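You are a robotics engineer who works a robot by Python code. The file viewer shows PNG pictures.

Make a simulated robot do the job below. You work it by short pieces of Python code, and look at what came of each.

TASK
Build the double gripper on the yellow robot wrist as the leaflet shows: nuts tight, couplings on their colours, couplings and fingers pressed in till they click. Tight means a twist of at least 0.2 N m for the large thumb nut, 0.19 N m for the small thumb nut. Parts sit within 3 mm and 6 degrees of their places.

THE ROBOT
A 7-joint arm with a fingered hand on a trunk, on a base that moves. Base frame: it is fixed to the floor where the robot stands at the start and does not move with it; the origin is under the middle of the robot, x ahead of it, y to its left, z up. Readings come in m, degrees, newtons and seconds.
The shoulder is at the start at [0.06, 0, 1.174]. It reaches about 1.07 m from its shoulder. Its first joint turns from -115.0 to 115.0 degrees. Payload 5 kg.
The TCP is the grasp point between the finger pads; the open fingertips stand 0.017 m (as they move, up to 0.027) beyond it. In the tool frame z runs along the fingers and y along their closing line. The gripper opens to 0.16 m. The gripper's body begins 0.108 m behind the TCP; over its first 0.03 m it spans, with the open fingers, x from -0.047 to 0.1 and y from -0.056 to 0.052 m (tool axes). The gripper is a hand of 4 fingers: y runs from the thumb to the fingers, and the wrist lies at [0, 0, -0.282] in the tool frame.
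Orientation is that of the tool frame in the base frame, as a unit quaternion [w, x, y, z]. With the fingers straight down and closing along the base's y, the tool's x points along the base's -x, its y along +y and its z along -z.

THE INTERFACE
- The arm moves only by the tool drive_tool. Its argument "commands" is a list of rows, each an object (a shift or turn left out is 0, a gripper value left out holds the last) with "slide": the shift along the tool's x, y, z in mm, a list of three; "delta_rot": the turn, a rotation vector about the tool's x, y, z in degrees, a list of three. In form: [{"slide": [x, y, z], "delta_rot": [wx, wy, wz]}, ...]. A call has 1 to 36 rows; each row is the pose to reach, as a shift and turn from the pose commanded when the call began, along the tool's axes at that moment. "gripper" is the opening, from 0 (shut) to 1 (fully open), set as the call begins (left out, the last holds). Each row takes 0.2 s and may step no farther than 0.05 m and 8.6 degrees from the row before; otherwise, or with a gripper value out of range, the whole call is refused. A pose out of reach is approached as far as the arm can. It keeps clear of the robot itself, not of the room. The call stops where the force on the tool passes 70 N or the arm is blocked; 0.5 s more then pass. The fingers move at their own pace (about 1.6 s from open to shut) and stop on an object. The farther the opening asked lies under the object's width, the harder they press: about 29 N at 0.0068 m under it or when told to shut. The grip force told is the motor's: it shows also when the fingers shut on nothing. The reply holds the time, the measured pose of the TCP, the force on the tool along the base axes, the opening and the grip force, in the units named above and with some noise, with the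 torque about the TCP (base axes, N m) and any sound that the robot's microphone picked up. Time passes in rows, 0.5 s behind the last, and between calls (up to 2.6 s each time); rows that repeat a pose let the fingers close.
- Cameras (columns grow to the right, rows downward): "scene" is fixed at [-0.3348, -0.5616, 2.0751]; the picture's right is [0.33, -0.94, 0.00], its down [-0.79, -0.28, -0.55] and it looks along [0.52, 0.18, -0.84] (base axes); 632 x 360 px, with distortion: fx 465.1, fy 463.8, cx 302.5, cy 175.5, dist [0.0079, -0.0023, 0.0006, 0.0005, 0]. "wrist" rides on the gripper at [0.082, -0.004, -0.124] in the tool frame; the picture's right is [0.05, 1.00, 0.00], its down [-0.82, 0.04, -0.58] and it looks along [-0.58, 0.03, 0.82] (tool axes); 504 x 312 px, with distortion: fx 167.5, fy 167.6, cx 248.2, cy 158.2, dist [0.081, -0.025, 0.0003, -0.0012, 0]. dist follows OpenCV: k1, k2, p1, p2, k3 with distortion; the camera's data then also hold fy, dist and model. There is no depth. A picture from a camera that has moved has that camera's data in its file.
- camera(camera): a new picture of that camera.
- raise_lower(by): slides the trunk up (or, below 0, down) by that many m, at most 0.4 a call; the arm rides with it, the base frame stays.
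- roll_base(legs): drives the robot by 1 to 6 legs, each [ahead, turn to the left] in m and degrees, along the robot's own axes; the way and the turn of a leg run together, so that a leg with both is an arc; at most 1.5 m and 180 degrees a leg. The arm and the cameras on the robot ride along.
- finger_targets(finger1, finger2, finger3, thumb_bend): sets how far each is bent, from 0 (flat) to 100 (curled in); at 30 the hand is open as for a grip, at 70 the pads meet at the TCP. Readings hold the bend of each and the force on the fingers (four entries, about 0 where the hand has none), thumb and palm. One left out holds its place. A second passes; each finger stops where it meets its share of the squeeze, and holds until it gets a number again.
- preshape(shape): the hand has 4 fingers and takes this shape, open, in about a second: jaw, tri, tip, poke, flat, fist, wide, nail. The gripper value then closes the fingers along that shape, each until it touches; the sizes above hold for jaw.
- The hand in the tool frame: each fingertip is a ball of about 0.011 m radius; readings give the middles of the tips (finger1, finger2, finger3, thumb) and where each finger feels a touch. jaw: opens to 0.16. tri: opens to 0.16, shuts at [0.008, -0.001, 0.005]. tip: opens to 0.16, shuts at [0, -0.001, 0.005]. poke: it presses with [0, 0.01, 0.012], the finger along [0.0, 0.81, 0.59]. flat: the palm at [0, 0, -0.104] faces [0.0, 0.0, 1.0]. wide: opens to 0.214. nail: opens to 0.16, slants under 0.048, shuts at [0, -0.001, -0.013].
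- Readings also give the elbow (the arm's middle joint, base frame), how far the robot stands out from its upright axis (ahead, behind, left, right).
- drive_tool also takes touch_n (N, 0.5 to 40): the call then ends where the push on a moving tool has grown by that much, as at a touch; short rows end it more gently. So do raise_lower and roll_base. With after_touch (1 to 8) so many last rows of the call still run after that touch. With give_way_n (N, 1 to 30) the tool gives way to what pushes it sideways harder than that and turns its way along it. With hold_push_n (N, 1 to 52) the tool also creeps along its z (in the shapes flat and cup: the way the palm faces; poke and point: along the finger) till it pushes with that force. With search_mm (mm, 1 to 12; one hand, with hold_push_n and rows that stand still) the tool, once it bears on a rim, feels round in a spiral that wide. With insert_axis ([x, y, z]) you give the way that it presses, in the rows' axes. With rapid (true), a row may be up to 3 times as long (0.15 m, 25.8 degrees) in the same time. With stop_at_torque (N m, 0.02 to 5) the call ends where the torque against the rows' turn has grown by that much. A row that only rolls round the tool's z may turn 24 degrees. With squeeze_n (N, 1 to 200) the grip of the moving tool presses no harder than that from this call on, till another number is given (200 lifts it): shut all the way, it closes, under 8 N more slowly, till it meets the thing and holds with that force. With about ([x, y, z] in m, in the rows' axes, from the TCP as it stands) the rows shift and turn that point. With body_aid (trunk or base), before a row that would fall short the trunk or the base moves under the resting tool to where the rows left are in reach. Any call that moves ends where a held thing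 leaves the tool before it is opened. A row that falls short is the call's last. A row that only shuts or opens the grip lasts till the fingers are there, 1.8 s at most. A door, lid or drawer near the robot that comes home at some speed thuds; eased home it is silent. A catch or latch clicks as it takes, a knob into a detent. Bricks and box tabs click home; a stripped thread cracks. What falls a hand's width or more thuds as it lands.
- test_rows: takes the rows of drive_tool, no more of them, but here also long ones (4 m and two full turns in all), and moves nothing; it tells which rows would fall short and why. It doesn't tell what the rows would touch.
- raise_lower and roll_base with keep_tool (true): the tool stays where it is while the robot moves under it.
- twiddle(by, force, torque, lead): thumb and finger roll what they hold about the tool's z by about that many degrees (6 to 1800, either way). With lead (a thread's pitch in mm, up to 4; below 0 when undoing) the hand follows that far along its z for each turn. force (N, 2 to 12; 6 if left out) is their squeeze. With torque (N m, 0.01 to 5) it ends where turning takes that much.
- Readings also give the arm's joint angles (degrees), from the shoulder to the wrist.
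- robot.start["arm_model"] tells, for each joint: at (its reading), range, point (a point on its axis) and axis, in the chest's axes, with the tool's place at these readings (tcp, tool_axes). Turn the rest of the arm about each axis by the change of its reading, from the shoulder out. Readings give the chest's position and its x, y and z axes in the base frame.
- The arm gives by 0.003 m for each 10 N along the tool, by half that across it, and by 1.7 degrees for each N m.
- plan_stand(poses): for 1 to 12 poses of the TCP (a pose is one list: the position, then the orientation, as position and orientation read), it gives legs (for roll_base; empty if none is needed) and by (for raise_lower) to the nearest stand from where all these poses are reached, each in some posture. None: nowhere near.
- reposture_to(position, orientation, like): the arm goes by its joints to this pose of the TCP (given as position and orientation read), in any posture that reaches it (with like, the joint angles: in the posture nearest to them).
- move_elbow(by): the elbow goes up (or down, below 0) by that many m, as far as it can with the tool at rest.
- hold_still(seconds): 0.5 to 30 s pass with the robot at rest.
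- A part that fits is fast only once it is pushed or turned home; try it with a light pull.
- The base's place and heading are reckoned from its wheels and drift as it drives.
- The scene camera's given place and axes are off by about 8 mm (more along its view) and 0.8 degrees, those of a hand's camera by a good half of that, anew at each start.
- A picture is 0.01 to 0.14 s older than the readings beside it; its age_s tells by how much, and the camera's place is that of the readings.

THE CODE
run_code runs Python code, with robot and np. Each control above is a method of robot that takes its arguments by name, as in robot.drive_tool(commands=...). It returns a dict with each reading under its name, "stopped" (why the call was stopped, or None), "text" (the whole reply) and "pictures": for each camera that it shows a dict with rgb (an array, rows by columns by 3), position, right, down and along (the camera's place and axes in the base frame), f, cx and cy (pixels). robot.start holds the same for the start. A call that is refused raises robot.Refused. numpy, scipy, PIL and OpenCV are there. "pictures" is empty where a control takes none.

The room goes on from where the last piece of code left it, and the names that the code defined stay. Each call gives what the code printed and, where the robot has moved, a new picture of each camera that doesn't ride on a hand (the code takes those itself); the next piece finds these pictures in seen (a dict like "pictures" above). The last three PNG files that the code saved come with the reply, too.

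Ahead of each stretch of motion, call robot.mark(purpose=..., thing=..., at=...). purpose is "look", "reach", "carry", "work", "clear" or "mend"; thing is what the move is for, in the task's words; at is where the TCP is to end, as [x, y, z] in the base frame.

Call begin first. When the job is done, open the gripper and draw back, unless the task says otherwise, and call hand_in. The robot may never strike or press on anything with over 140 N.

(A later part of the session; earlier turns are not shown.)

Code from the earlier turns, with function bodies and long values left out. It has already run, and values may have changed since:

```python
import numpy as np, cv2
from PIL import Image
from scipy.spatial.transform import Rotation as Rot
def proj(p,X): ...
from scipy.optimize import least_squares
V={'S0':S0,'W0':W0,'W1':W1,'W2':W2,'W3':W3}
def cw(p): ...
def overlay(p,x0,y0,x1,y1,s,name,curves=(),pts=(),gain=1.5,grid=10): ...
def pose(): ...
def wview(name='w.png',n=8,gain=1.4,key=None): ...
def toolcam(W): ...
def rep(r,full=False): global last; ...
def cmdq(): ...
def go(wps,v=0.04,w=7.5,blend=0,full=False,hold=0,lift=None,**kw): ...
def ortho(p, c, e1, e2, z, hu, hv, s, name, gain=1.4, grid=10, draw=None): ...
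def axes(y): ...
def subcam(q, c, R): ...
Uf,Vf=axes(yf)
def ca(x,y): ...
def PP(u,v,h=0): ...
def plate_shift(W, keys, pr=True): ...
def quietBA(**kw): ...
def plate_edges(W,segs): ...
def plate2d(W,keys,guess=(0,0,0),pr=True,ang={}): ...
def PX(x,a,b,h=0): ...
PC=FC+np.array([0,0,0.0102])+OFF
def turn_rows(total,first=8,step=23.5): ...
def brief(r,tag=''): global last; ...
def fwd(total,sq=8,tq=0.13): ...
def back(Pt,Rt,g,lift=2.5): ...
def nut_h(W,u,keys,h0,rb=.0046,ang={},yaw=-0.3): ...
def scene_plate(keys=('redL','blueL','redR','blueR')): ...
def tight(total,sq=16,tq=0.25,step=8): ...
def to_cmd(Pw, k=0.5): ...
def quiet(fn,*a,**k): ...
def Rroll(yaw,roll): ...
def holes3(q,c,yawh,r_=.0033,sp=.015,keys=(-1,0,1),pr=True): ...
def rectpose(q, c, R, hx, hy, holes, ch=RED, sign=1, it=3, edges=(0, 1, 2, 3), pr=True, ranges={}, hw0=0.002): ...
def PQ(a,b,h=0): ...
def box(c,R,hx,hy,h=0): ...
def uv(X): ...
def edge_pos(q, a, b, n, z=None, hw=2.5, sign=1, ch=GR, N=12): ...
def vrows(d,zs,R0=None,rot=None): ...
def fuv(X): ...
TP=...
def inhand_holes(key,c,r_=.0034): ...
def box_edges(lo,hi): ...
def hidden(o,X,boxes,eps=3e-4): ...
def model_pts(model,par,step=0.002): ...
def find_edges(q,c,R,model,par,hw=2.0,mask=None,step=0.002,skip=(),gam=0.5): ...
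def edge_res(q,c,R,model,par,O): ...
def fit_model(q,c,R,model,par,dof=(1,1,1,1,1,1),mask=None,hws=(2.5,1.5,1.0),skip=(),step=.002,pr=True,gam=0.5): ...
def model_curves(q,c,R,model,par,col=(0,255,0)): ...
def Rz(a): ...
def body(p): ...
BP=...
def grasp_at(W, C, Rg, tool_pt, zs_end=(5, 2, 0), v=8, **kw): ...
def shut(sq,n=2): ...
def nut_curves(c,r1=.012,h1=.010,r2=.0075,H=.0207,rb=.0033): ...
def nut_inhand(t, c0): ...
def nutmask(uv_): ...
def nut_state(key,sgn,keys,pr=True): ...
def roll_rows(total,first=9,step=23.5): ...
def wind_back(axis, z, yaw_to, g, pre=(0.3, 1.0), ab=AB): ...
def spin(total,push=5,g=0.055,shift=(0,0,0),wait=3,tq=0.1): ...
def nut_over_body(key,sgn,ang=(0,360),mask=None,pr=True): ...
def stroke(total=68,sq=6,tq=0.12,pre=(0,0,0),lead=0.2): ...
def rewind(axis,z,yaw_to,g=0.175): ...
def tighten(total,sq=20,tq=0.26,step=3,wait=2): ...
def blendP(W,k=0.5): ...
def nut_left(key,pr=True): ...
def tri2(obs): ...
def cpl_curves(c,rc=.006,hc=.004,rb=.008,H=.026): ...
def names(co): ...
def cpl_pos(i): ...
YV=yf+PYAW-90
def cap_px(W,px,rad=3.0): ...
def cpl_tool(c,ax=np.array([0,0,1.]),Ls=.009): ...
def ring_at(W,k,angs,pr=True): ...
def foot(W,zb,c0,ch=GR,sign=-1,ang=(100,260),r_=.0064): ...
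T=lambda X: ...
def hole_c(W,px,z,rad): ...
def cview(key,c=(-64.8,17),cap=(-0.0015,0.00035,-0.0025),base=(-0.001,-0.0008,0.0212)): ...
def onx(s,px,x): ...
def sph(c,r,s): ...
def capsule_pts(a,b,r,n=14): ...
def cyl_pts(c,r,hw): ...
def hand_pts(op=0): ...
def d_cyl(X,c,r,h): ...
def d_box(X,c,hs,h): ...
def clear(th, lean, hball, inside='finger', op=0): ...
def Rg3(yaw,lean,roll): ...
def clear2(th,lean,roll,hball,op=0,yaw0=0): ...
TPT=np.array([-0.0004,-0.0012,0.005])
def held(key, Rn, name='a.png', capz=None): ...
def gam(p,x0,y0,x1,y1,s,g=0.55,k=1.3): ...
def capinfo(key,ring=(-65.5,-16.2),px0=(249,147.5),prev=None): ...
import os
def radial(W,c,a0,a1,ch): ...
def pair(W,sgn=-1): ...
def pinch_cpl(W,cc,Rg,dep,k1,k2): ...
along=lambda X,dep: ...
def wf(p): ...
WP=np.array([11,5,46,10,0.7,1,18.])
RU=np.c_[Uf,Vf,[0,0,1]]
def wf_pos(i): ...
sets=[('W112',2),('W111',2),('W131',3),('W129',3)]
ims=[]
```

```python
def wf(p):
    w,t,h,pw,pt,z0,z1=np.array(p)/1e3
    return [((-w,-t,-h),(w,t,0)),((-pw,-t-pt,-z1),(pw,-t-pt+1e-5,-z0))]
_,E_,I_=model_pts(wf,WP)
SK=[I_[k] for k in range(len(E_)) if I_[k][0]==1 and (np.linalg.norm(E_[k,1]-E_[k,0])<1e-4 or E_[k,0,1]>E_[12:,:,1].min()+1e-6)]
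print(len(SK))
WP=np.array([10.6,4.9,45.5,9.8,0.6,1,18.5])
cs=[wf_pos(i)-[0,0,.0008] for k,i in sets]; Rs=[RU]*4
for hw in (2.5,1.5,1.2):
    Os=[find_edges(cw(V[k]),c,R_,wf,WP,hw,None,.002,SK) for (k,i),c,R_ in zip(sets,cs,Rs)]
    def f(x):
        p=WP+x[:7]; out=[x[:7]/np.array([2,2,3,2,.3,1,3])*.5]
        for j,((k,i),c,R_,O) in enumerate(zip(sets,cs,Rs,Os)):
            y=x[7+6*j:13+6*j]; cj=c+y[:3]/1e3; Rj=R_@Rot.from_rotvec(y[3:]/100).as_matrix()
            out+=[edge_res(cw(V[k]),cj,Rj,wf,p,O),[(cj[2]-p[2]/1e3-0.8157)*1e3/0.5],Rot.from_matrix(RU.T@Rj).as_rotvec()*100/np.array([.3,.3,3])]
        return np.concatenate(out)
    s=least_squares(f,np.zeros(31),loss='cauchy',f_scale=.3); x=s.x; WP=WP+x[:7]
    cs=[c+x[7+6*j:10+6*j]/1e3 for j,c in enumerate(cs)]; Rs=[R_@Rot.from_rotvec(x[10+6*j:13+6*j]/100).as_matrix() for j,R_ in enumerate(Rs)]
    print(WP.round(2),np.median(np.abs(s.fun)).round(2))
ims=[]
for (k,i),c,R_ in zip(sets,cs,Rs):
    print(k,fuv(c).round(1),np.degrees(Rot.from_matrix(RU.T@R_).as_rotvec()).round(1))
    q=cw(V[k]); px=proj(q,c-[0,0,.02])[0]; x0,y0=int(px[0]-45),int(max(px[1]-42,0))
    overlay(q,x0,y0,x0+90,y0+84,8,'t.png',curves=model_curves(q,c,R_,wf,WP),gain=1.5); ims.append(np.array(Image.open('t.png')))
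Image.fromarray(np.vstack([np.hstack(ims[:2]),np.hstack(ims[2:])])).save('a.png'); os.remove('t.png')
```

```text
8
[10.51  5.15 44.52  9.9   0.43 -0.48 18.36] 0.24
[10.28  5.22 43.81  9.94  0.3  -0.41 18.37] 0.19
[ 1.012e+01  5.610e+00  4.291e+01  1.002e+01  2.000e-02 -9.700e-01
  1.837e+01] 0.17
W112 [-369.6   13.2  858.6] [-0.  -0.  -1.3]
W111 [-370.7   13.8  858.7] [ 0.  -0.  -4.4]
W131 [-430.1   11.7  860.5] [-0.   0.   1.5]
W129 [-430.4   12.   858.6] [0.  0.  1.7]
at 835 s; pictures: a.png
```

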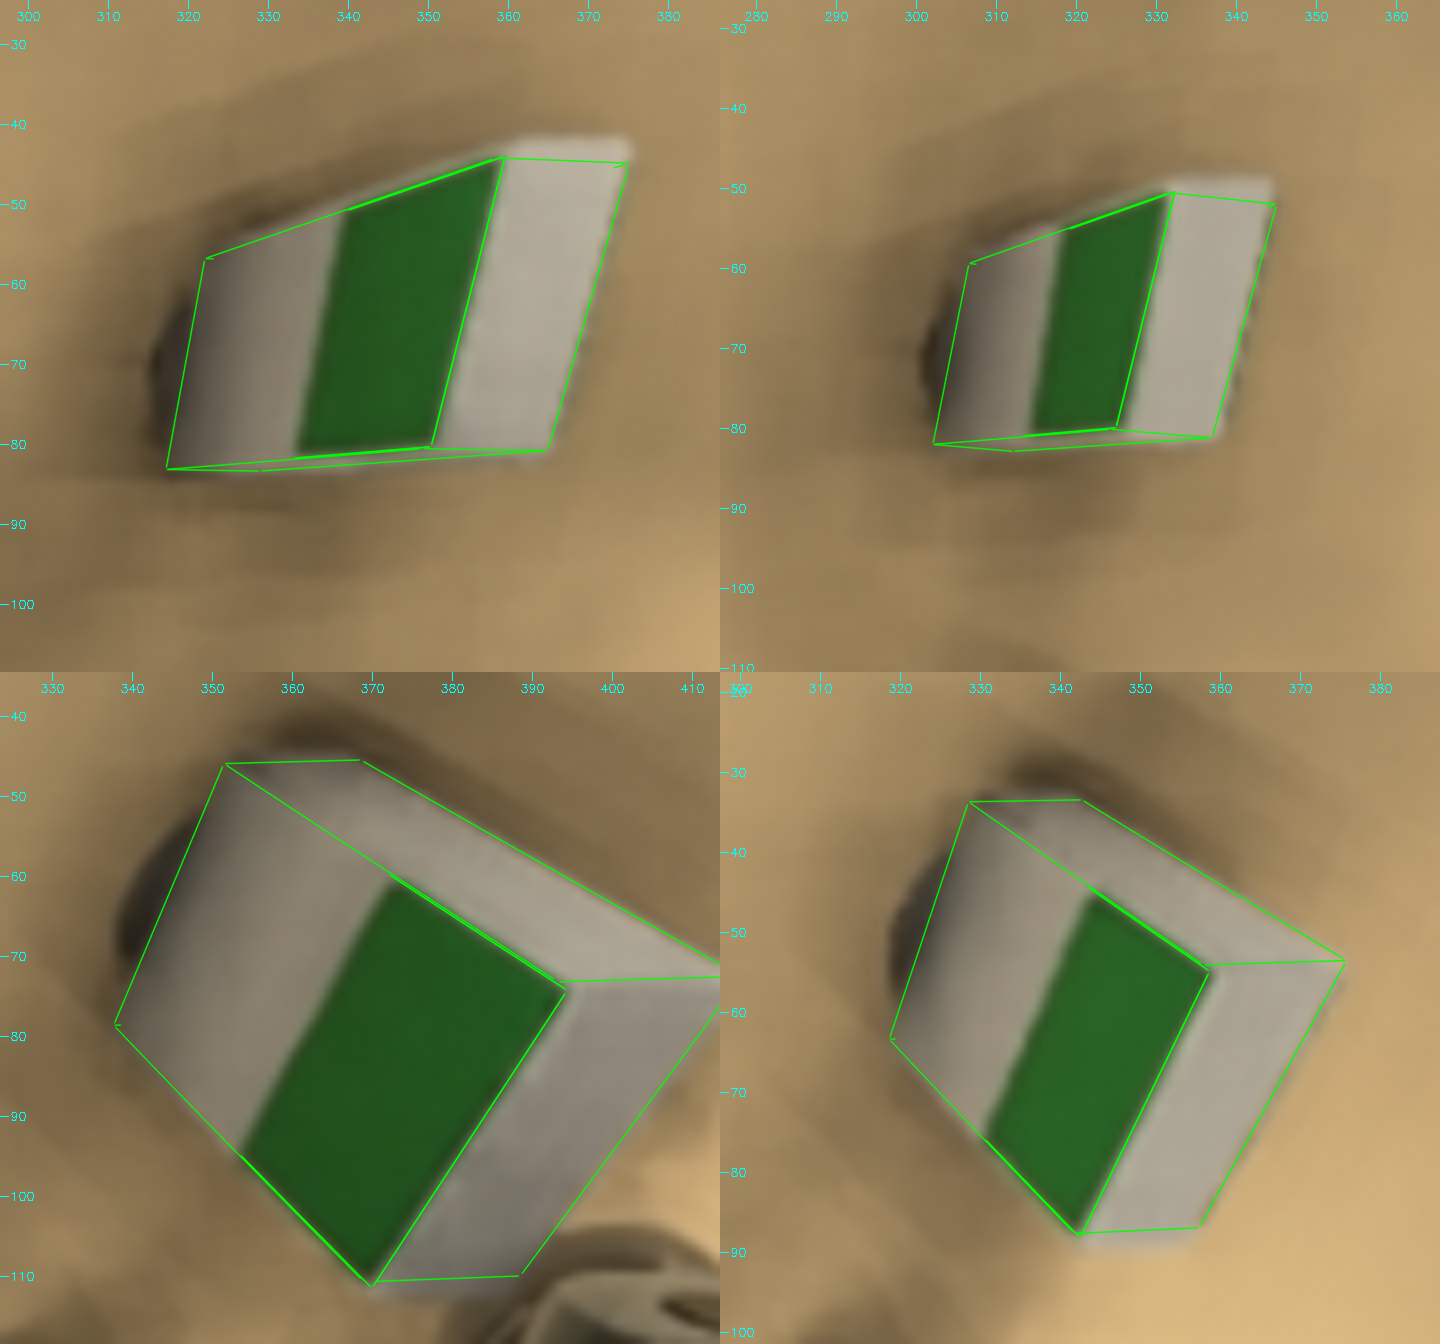

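```python
WP=np.array([10.8,5,45,10,0.7,1,20.])
def wf_pos(i): X=TP(-250.3-60*i,12); X[2]=0.861; return X
P0,R0=cmdq()
robot.mark(purpose='clear',thing='blue coupling',at=[P0[0],P0[1],1.0])
dy=-R0[:,1]*[1,1,0]*0.0008
r=brief(robot.drive_tool(commands=vrows(dy*.5,[0.8])+vrows(dy,[0.5,-1,-5,-12,-22]),gripper=0.11))
Rw=Rg3(YV,0,-3.5); GD=0.013
C=wf_pos(0)-[0,0,GD]; hov=C-Rw@TPT+[0,0,0.026]
robot.mark(purpose='reach',thing='white finger',at=(C-Rw@TPT).round(4).tolist())
P0,R0=cmdq()
r=go([(P0+[0,0,0.04]-Uf*.008,R0),(PP(-40,-5,100),Rg3(YV+10,-6,-4)),(PP(-175,8,100),Rw),(hov+[0,0,0.055],Rw),(hov,Rw)],v=0.04,blend=1.0,gripper=0.18)
W=wview('w.png',8,key='W135'); q=cw(W)
c=wf_pos(0); px=proj(q,c-[0,0,.02])[0]; x0,y0=int(px[0]-45),int(px[1]-35)
overlay(q,x0,y0,x0+90,y0+70,14,'a.png',curves=model_curves(q,c,RU,wf,WP),gain=1.4)
```

```text
t 837.3 [ 0.3418 -0.3487  0.9543] yaw -92.22 F [1.2, -0.5, 0.4] T [0.0, -0.03, 0.0] w 0.0166 ff 0.0 0.0 J -0.6 -7.7 -35.7  []
t 840.4 P [ 0.4974 -0.0708  0.8785] ypr [-1.1385e+02  1.0000e-02  3.4500e+00] F [-0.3, -0.1, -0.1] T [0.01, 0.01, 0.01] w 0.0281 gf 0.1 J [-29.7, 29.3, 3.0, 124.2, -13.6, 27.1, 19.1]
   tips [0.0001, 0.0247, 0.0059] [0.0005, -0.027, 0.0043] ff [0.0, 0.1, 0.0, 0.0, 0.0, 0.1]
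    err to target (mm) [ 1.   1.  -0.6]
at 840 s; pictures: scene, w.png, a.png
```

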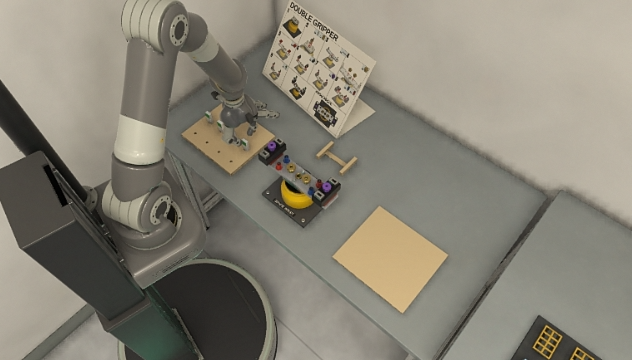

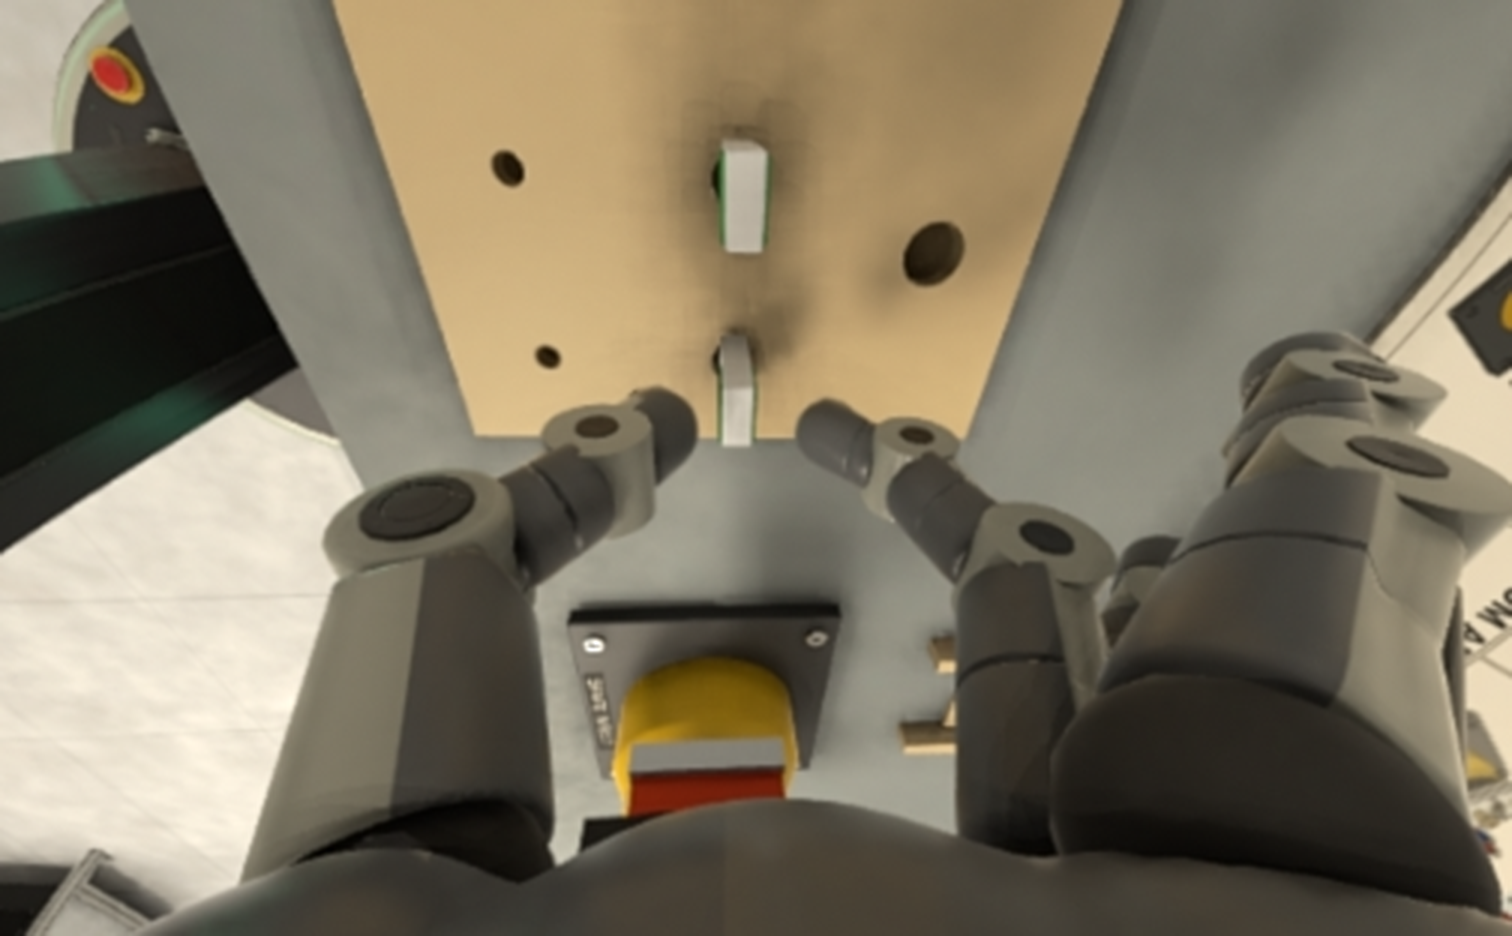

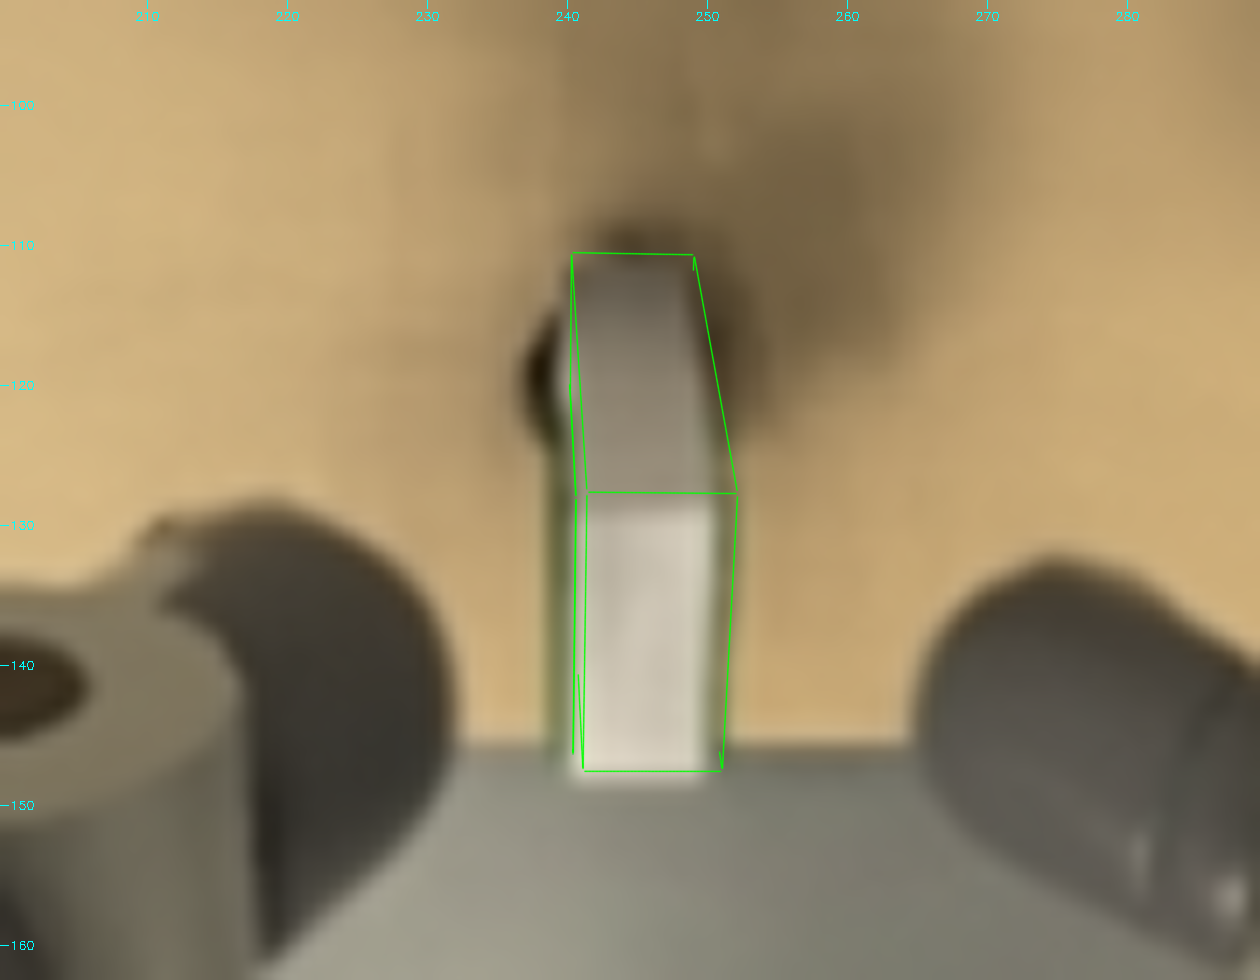

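```python
WP=np.array([10.8,4.55,45,10,1.4,1,20.]); RED=np.array([1.,0,0]); BLU=np.array([0,0,1.])
def topfit(q,c,R,pr=True):
    # middle and yaw of the top face (c: guess, R: its axes), the face kept in its plane
    c=c.copy(); R=R.copy()
    for hw in (2.5,1.5,1.2):
        ex,ey=R[:,0],R[:,1]; w,t=WP[:2]/1e3
        a=edge_pos(q,c-ex*w*.7+ey*t,c+ex*w*.7+ey*t,ey,hw=hw,sign=-1,ch=BLU); b=edge_pos(q,c-ex*w*.7-ey*t,c+ex*w*.7-ey*t,ey,hw=hw,sign=1,ch=BLU)
        l=edge_pos(q,c-ex*w-ey*t*.5,c-ex*w+ey*t*.5,ex,hw=hw,sign=1,ch=BLU); r_=edge_pos(q,c+ex*w-ey*t*.5,c+ex*w+ey*t*.5,ex,hw=hw,sign=-1,ch=BLU)
        c=c+ey*(a[0]+b[0])/2e3+ex*(l[0]+r_[0])/2e3; R=R@Rz(np.degrees((a[1]+b[1])/2/(1.4*WP[0])))
    if pr: print('top size',round(2*WP[0]+r_[0]-l[0],2),round(2*WP[1]+a[0]-b[0],2),'slopes',round(a[1],2),round(b[1],2))
    return c,R
c,Rf=topfit(q,wf_pos(0)-Vf*.001,RU); print(fuv(c).round(1),'yaw',np.degrees(Rot.from_matrix(RU.T@Rf).as_rotvec())[2].round(1))
c1,Rf1=topfit(q,wf_pos(1)-Vf*.001,RU); print(fuv(c1).round(1),'yaw',np.degrees(Rot.from_matrix(RU.T@Rf1).as_rotvec())[2].round(1))
overlay(q,215,35,285,160,10,'a.png',curves=model_curves(q,c,Rf,wf,WP)+model_curves(q,c1,Rf1,wf,WP),gain=1.4)
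```

```text
top size 20.72 9.4 slopes 0.08 -0.18
[-249.3   10.8  861. ] yaw 0.3
top size 23.34 10.06 slopes -0.17 0.04
[-310.2   11.2  861. ] yaw 0.1
at 840 s; pictures: a.png
```

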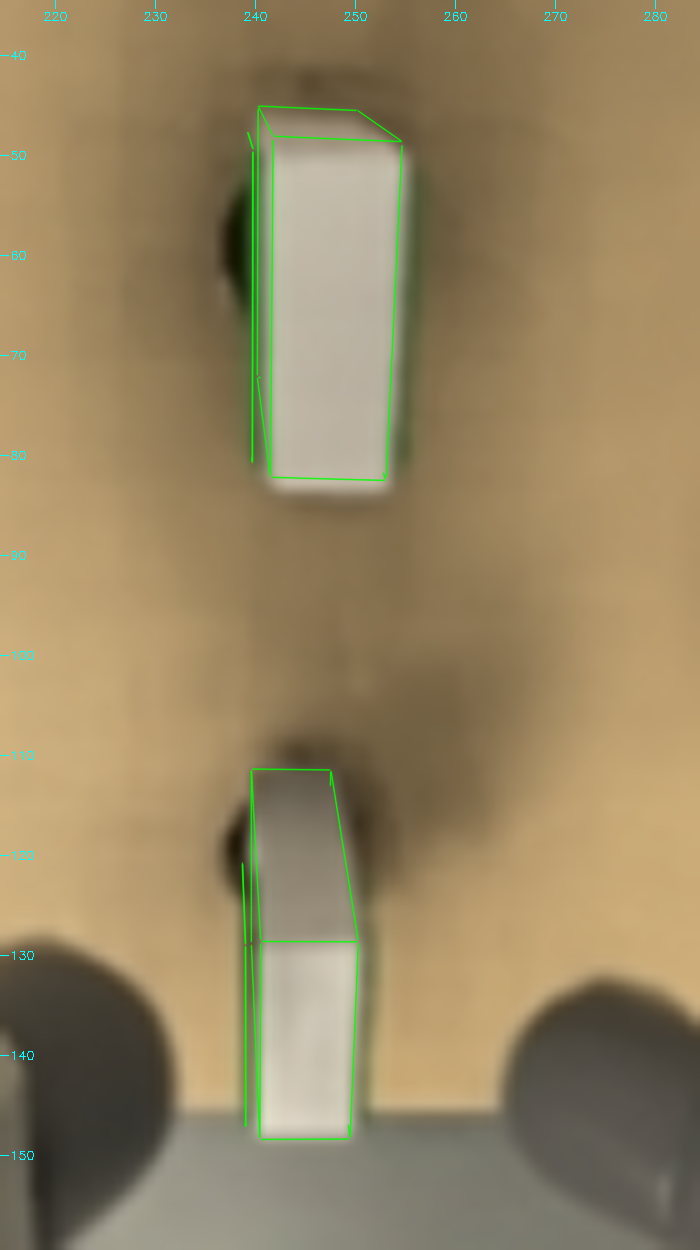

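```python
Rwg=Rg3(-113.3,0,-3.5)
def wview_held(key,cT,RT,name='a.png',tang=.012):
    W=wview('w.png',10,key=key); s=toolcam(W)
    c,R_=topfit(s,cT,RT); px=proj(s,c-R_[:,2]*.025)[0]; x0,y0=int(px[0]-45),int(px[1]-35)
    print('top in tool',(c*1e3).round(2),'yaw',np.degrees(Rot.from_matrix(RT.T@R_).as_rotvec())[2].round(1))
    overlay(s,x0,y0,x0+90,y0+70,14,name,curves=model_curves(s,c,R_,wf,WP),gain=1.4); return W,c,R_
def pinch_wf(W,c,Rg,k1,k2):
    r=grasp_at(blendP(W,0.4),c-[0,0,GD],Rg,TPT,v=7,gripper=0.15,touch_n=4)
    W=wview(None,8,key=k1); q=cw(W); P,R=pose(); c2,R2=topfit(q,c,RU)
    e=R.T@(c2-[0,0,GD]-P)*1e3-TPT*1e3; print('error in tool',e.round(1))
    assert np.abs(e[:2]).max()<2.5 and r['stopped'] is None
    t=[float(e[0]*.8),float(e[1]*.8),0] if np.abs(e[:2]).max()>0.7 else [0,0,0]
    r=rep(robot.drive_tool(commands=[{'slide':t}]*3,gripper=0,squeeze_n=12)); P,R=pose()
    return wview_held(k2,R.T@(c2-P),R.T@R2)
W,cT,RT=pinch_wf(W,c,Rwg,'W136','W137')
```

```text
shift [-2.1 -1.   0. ] down 25.9 rot [-0.1  0.  -0.6]
t 842.1 P [ 0.4955 -0.0736  0.8537] ypr [-1.1338e+02 -3.0000e-02  3.4900e+00] F [-0.1, 0.0, -0.4] T [-0.03, 0.01, -0.01] w 0.0236 gf 0.1 J [-29.8, 32.6, 2.6, 124.3, -13.2, 23.1, 20.0]
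   tips [0.0, 0.0211, 0.0064] [-0.0001, -0.025, 0.004] ff [0.0, 0.0, 0.0, 0.1, 0.0, 0.1]
top size 21.26 9.76 slopes -0.19 0.25
error in tool [ 0.7 -0.7  0.6]
t 844.0 P [ 0.4952 -0.0719  0.8535] ypr [-1.1331e+02  6.0000e-02  3.5000e+00] F [-1.2, 0.2, -0.7] T [-0.02, 0.02, 0.02] w 0.0082 gf 12.5 J [-29.9, 32.6, 2.5, 124.4, -13.2, 23.1, 20.2]
   tips [0.0002, 0.0139, 0.0059] [-0.0001, -0.0157, 0.0037] ff [0.0, 10.5, 0.0, 0.0, 10.5, 0.0]
    mean force: [-0.28, 0.38, 0.04]
    touch: [-, [-0.0005, 0.006, 0.0043], -, [0.0, -0.0065, 0.0052]]
top size 21.06 9.85 slopes -0.57 0.53
top in tool [-1.36 -0.17 -7.5 ] yaw -0.5
at 844 s; pictures: scene, w.png, a.png
```

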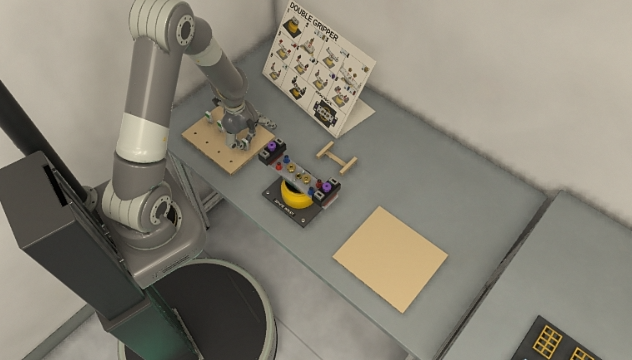

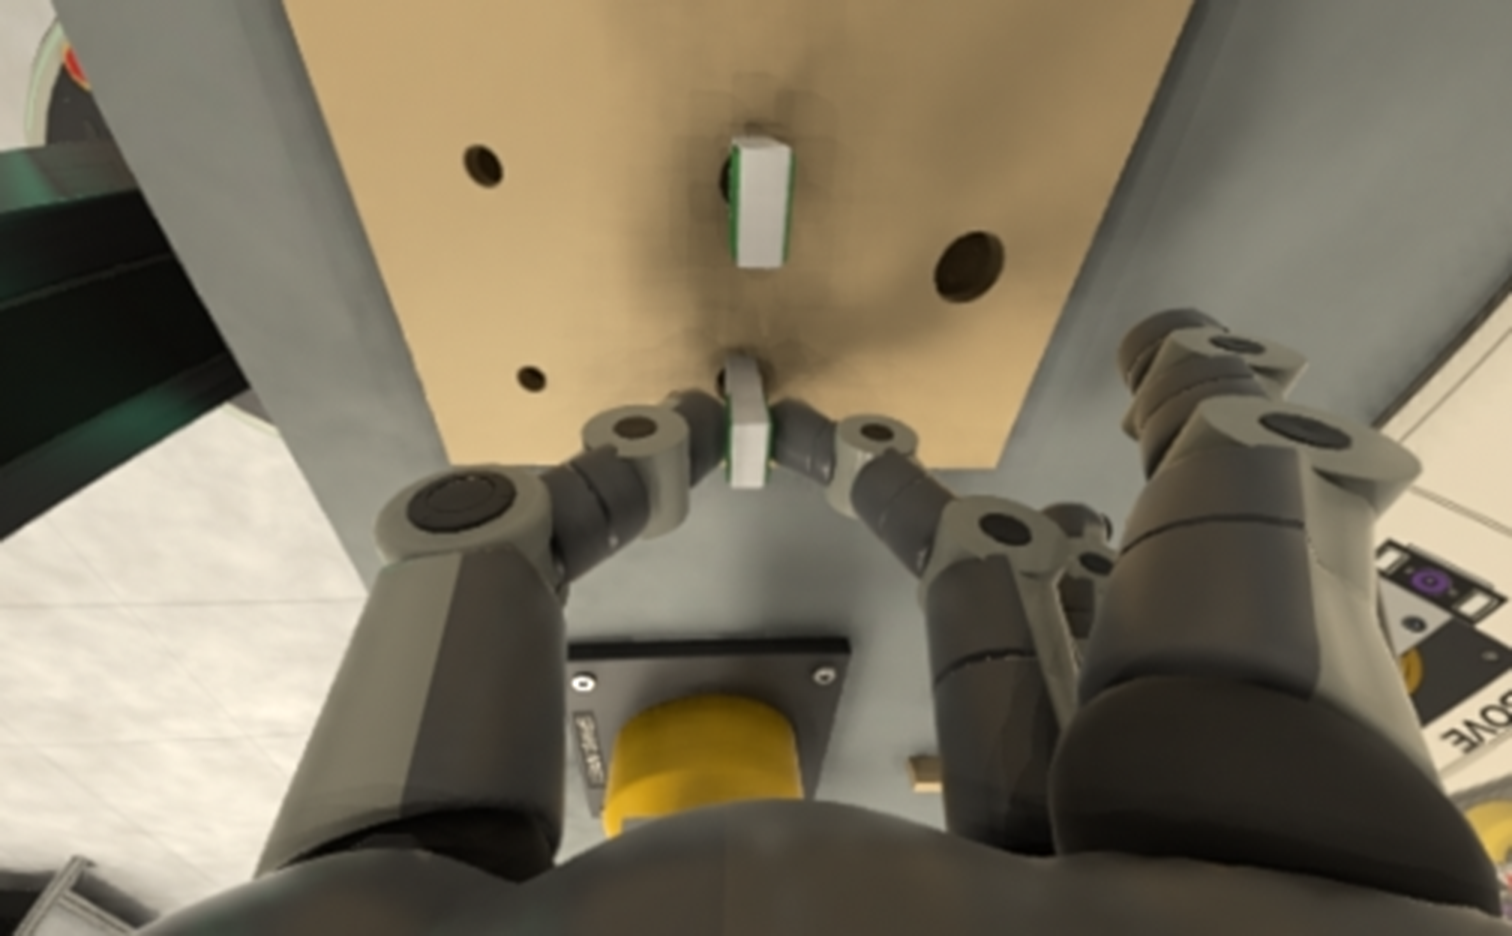

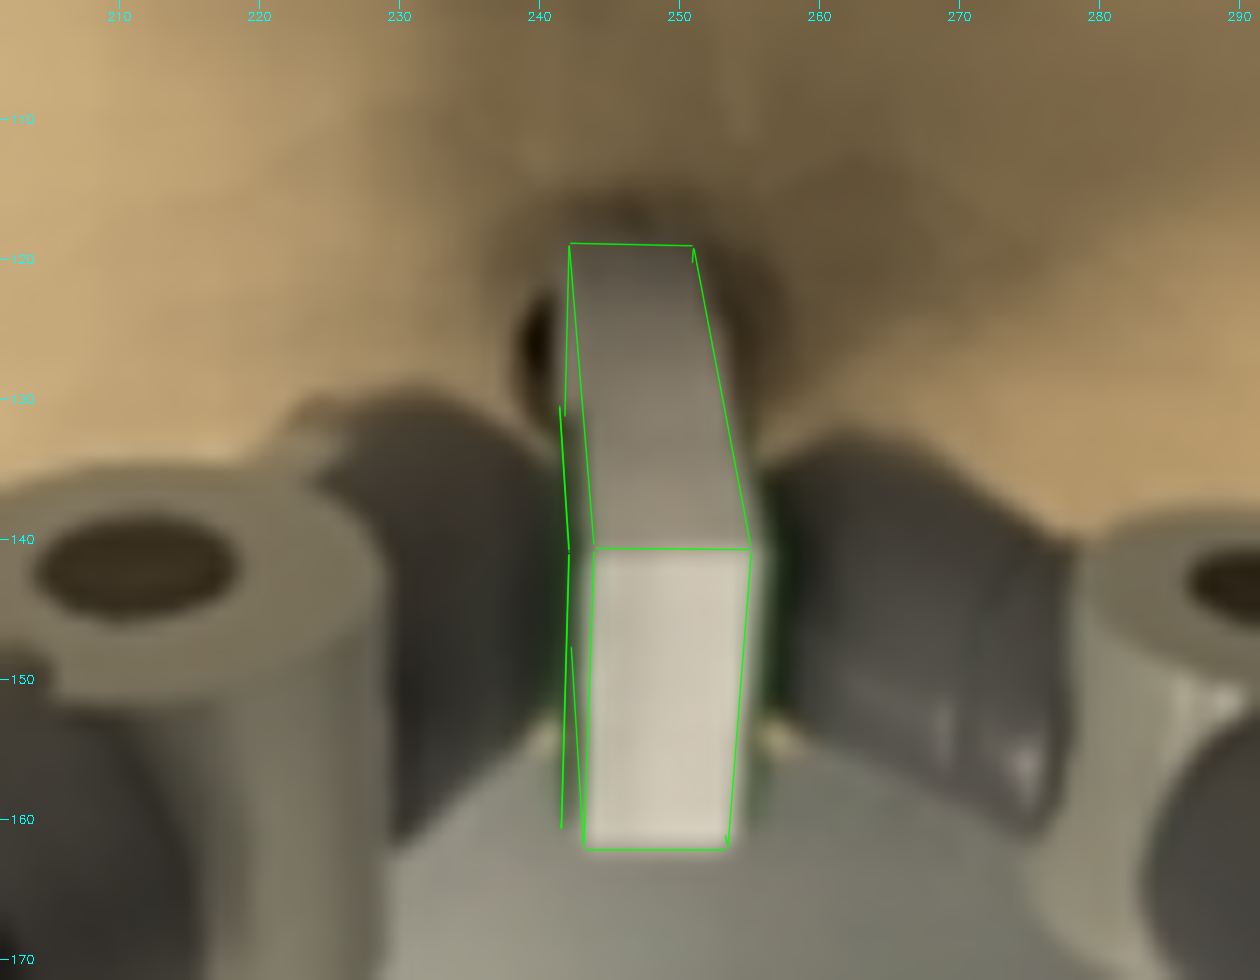

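```python
DEPW=pose()[0][2]-0.8157; baseW=cT-RT[:,2]*(DEPW-(cT@(-RT[:,2]))); print(baseW*1e3)
def sock(side,far): return PP((109.6 if side>0 else -107.0)+far*0.3,(-0.9 if side>0 else 1.2)+far*30.75,53.7)
H=sock(1,1); seat=H-Rw@baseW; hov=seat+[0,0,.026]
robot.mark(purpose='carry',thing='white finger',at=seat.round(4).tolist())
P0,R0=cmdq()
r=go([(P0+[0,0,0.11]+Uf*.012,R0),(PP(-165,24,136),Rw),(PP(60,29,138),Rw),(hov+[0,0,.016],Rw),(hov,Rw)],v=0.04,blend=1.0,lift=[2,6,12,22,40])
W,cT,RT=wview_held('W138',cT,RT); q=cw(W)
ortho(q,H,Uf,Vf,H[2],25,20,22,'b.png',gain=1.2,grid=5)
```

```text
[-1.40712927 -2.9371852  37.71729742]
t 848.2 P [ 0.3701 -0.4093  1.0289] ypr [-114.28    0.12    3.56] F [-0.8, 0.6, -0.8] T [-0.01, 0.0, -0.01] w 0.0081 gf 12.0 J [7.0, 17.4, -8.1, 113.1, -8.8, 54.5, -44.9]
   tips [0.0002, 0.0139, 0.0059] [-0.0001, -0.0157, 0.0037] ff [0.0, 10.3, 0.1, 0.0, 10.5, 0.0]
    touch: [-, [0.0005, 0.0057, 0.0055], -, [0.0001, -0.0067, 0.0044]]
    err to target (mm) [ 0.1 -1.4  0.9]
top size 21.15 9.86 slopes -0.63 0.78
top in tool [-1.36 -0.18 -7.5 ] yaw 0.6
at 848 s; pictures: scene, w.png, a.png, b.png
```

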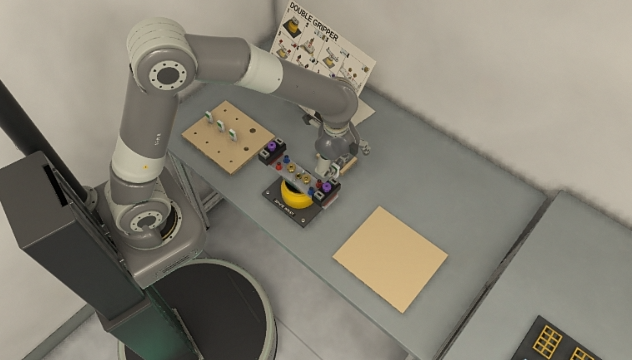

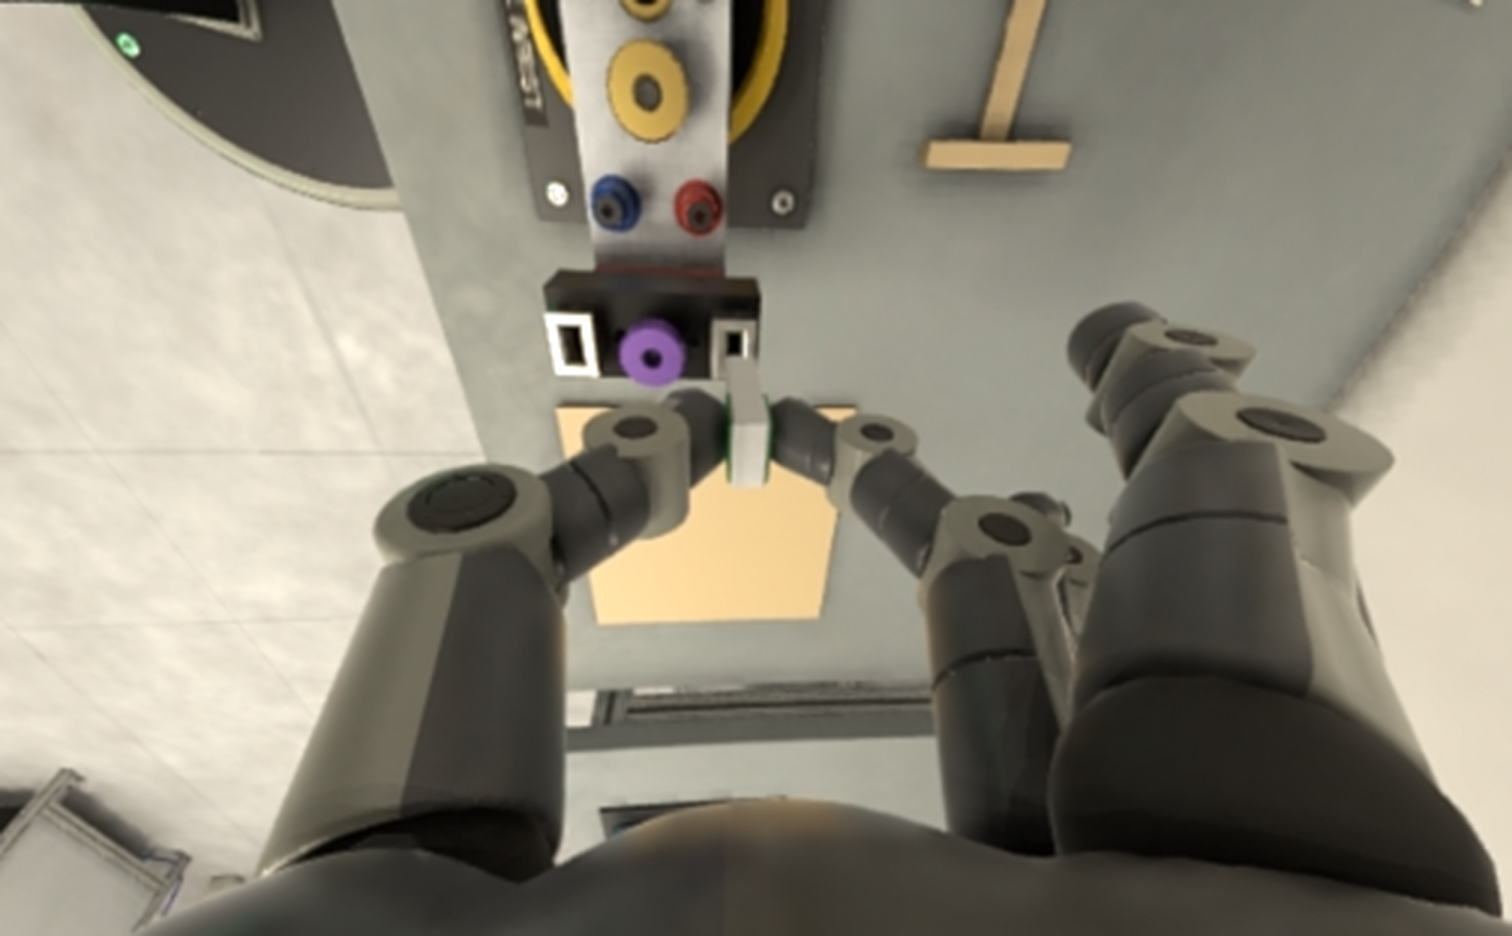

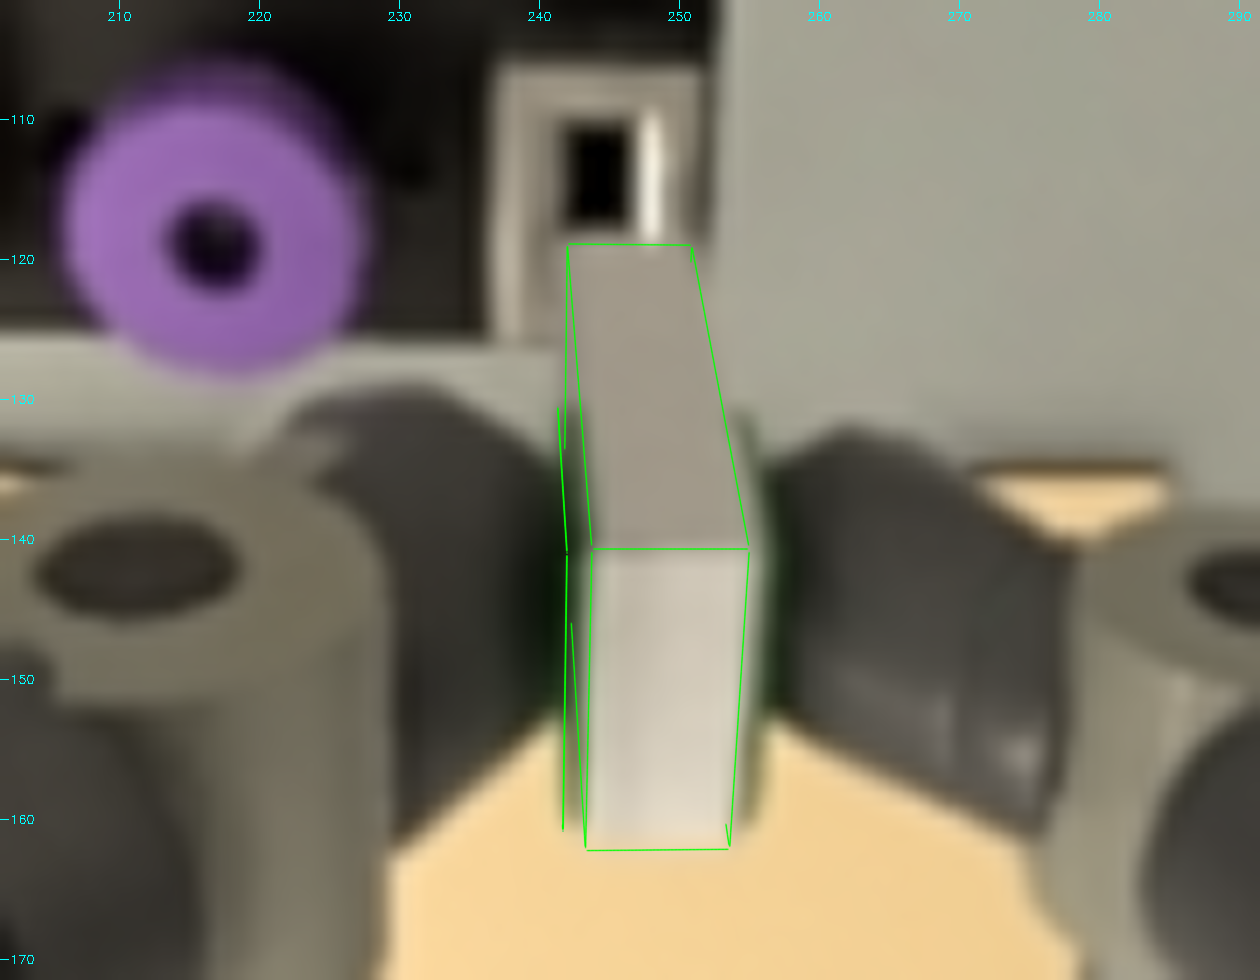

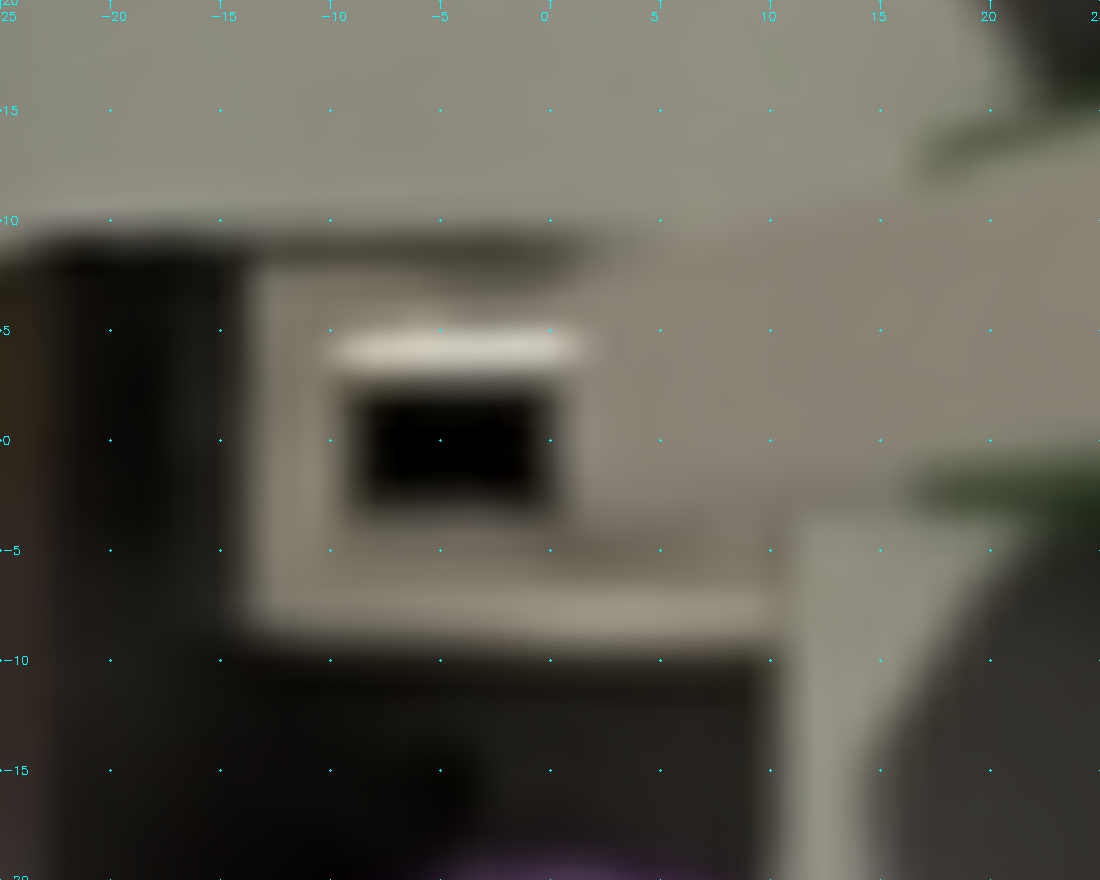

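```python
def handmask(W,cT):
    def m(uv_):
        x,y=uv_[:,0],uv_[:,1]
        return ((x>239)&(x<258)&(y>116))|((y>127)&(x>215)&(x<275))|((y>134)&(x>190)&(x<310))|(y>150)
    return m
def fit_body(W,side,name='b.png',c0=None):
    q=cw(W); c=(sock(side,1)+sock(side,-1))/2-[0,0,.0119] if c0 is None else c0; R_=RU@Rz(-0.55)
    c,R_=fit_model(q,c,R_,body,BP,dof=(1,1,.15,.02,.02,.3),mask=handmask(W,cT))
    px=proj(q,c)[0]; x0,y0=int(px[0]-60),int(px[1]-40)
    overlay(q,x0,y0,x0+120,y0+75,12,name,curves=model_curves(q,c,R_,body,BP),gain=1.4)
    S_=[c+R_@np.array([0,f*BP[3],BP[6]])/1e3 for f in (1,-1)]
    print('sockets far',uv(S_[0]).round(2),'near',uv(S_[1]).round(2),'yaw',np.degrees(Rot.from_matrix(RU.T@R_).as_rotvec())[2].round(2)); return S_,R_
S_,Rb=fit_body(W,1,c0=(sock(1,1)+sock(1,-1))/2-[0,0,.0119]-Uf*.0015)
P,R=pose(); print('base',uv(P+R@baseW).round(2),'axis',(RU.T@R@RT).round(3),'meas-cmd',((P-cmdq()[0])*1e3).round(1))
```

```text
model [ 340.8 -394.9  950.6] turn [ 0.02 -0.   -0.59] n 218 med 0.11
sockets far [108.81  29.32  52.06] near [107.58 -32.14  52.03] yaw -1.14
base [111.08  30.54  80.61] axis [[ 1.     0.004  0.001]
 [-0.004  1.    -0.001]
 [-0.001  0.001  1.   ]] meas-cmd [ 0.4 -1.5  1.4]
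at 848 s; pictures: scene, b.png
```

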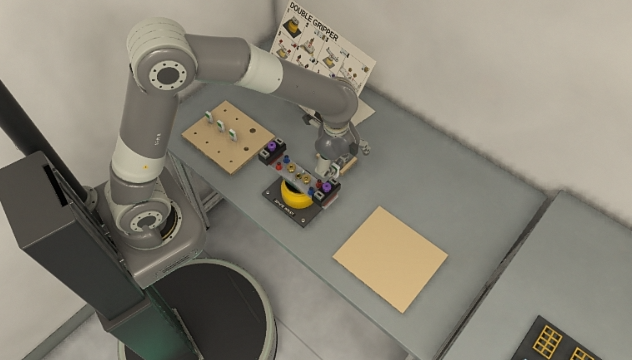

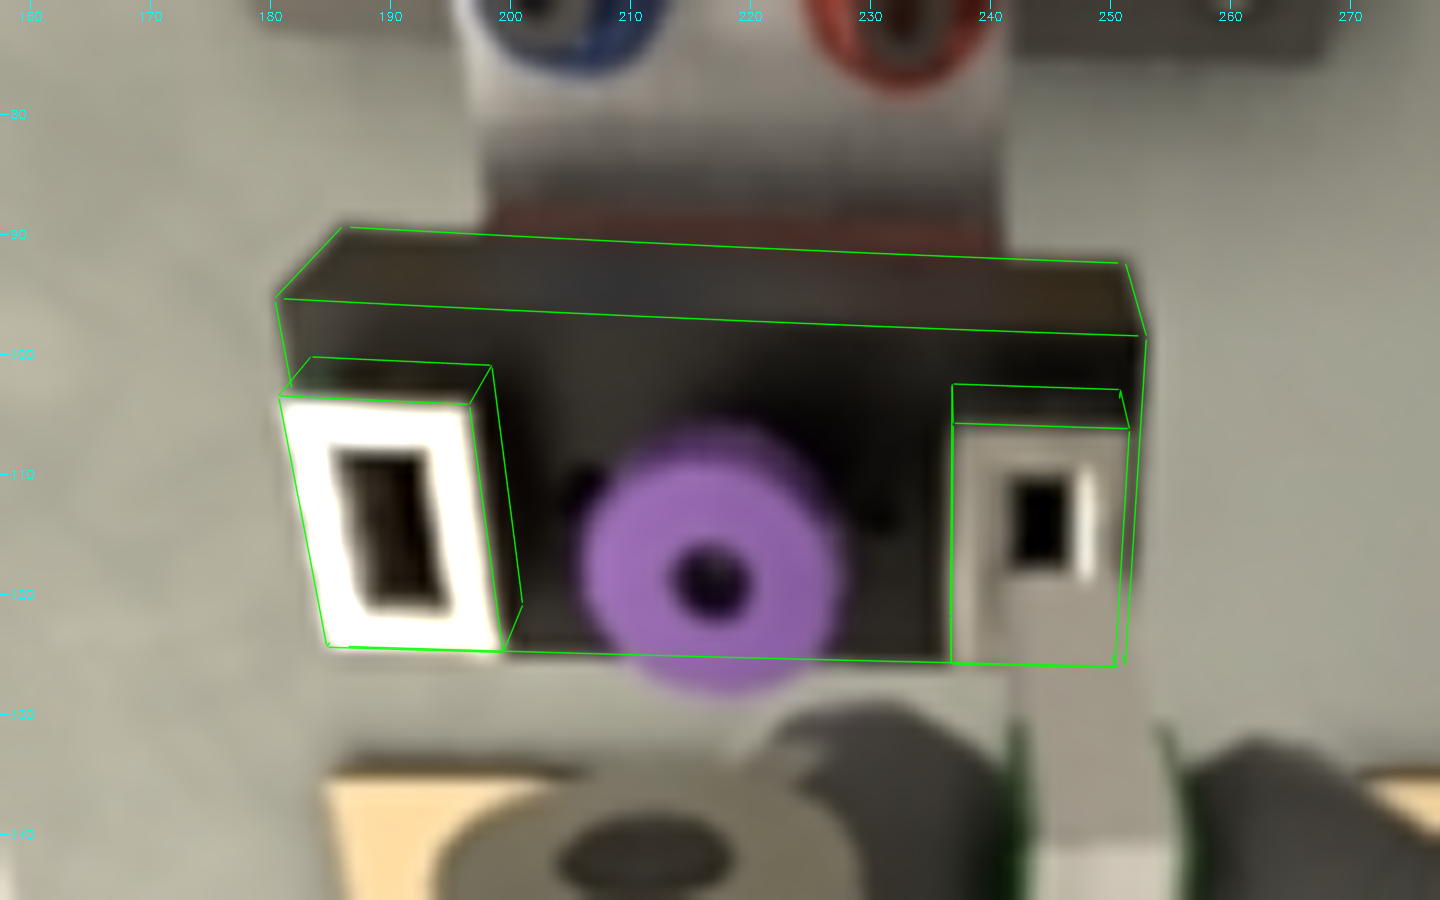

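```python
def lower_wf(tgt,hb,key,k=0.45):
    P,R=pose(); d=(tgt-(P+R@baseW)+(P-cmdq()[0])*k)*[1,1,0]; print('trim',np.round([d@Uf*1e3,d@Vf*1e3],2),'base over socket',round(hb,1)); assert np.linalg.norm(d)<.0035
    z0=hb-14.5; rows=vrows(d*.6,[z0*.25])+vrows(d,[z0*.55,z0*.8,z0]+list(z0+np.arange(1,12)*1.4))
    r=rep(robot.drive_tool(commands=rows,touch_n=3.5)); return look_in(key,tgt)
def look_in(key,tgt):
    W,c_,R_=wview_held(key,cT,RT); P,R=pose(); print('base',uv(P+R@(baseW+(c_-cT)*[0,0,0])).round(1),'meas-cmd',((P-cmdq()[0])*1e3).round(1))
    ortho(cw(W),tgt,Uf,Vf,PC[2]+.0535,25,20,22,'b.png',gain=1.3,grid=5); return W
tgt=S_[0]+Uf*.0003
W=lower_wf(tgt,(P+R@baseW-tgt)[2]*1e3,'W139')
```

```text
trim [-1.44 -0.77] base over socket 28.6
t 851.9 P [ 0.3699 -0.4063  0.9991] ypr [-1.1418e+02  6.0000e-02  3.6400e+00] F [-0.5, -1.6, 1.0] T [-0.02, -0.02, 0.03] w 0.0081 gf 11.8 J [7.2, 19.7, -7.7, 114.8, -6.8, 49.6, -43.9]
   tips [0.0002, 0.0139, 0.0059] [-0.0001, -0.0157, 0.0037] ff [0.0, 10.7, 0.0, 0.0, 10.5, 0.0]
    touch: [-, [-0.0002, 0.006, 0.004], -, [0.0001, -0.0058, 0.004]]
    heard: snap
    stopped in row 15: the force on the tool changed by as much as was asked; the commanded pose now lies on the row's line, as far along as the tool got
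top size 21.06 9.88 slopes -0.79 0.78
top in tool [-1.43 -0.18 -7.5 ] yaw 0.0
base [108.4  29.2  50.8] meas-cmd [ 0.5 -0.  -0.5]
at 852 s; pictures: scene, w.png, a.png, b.png
```

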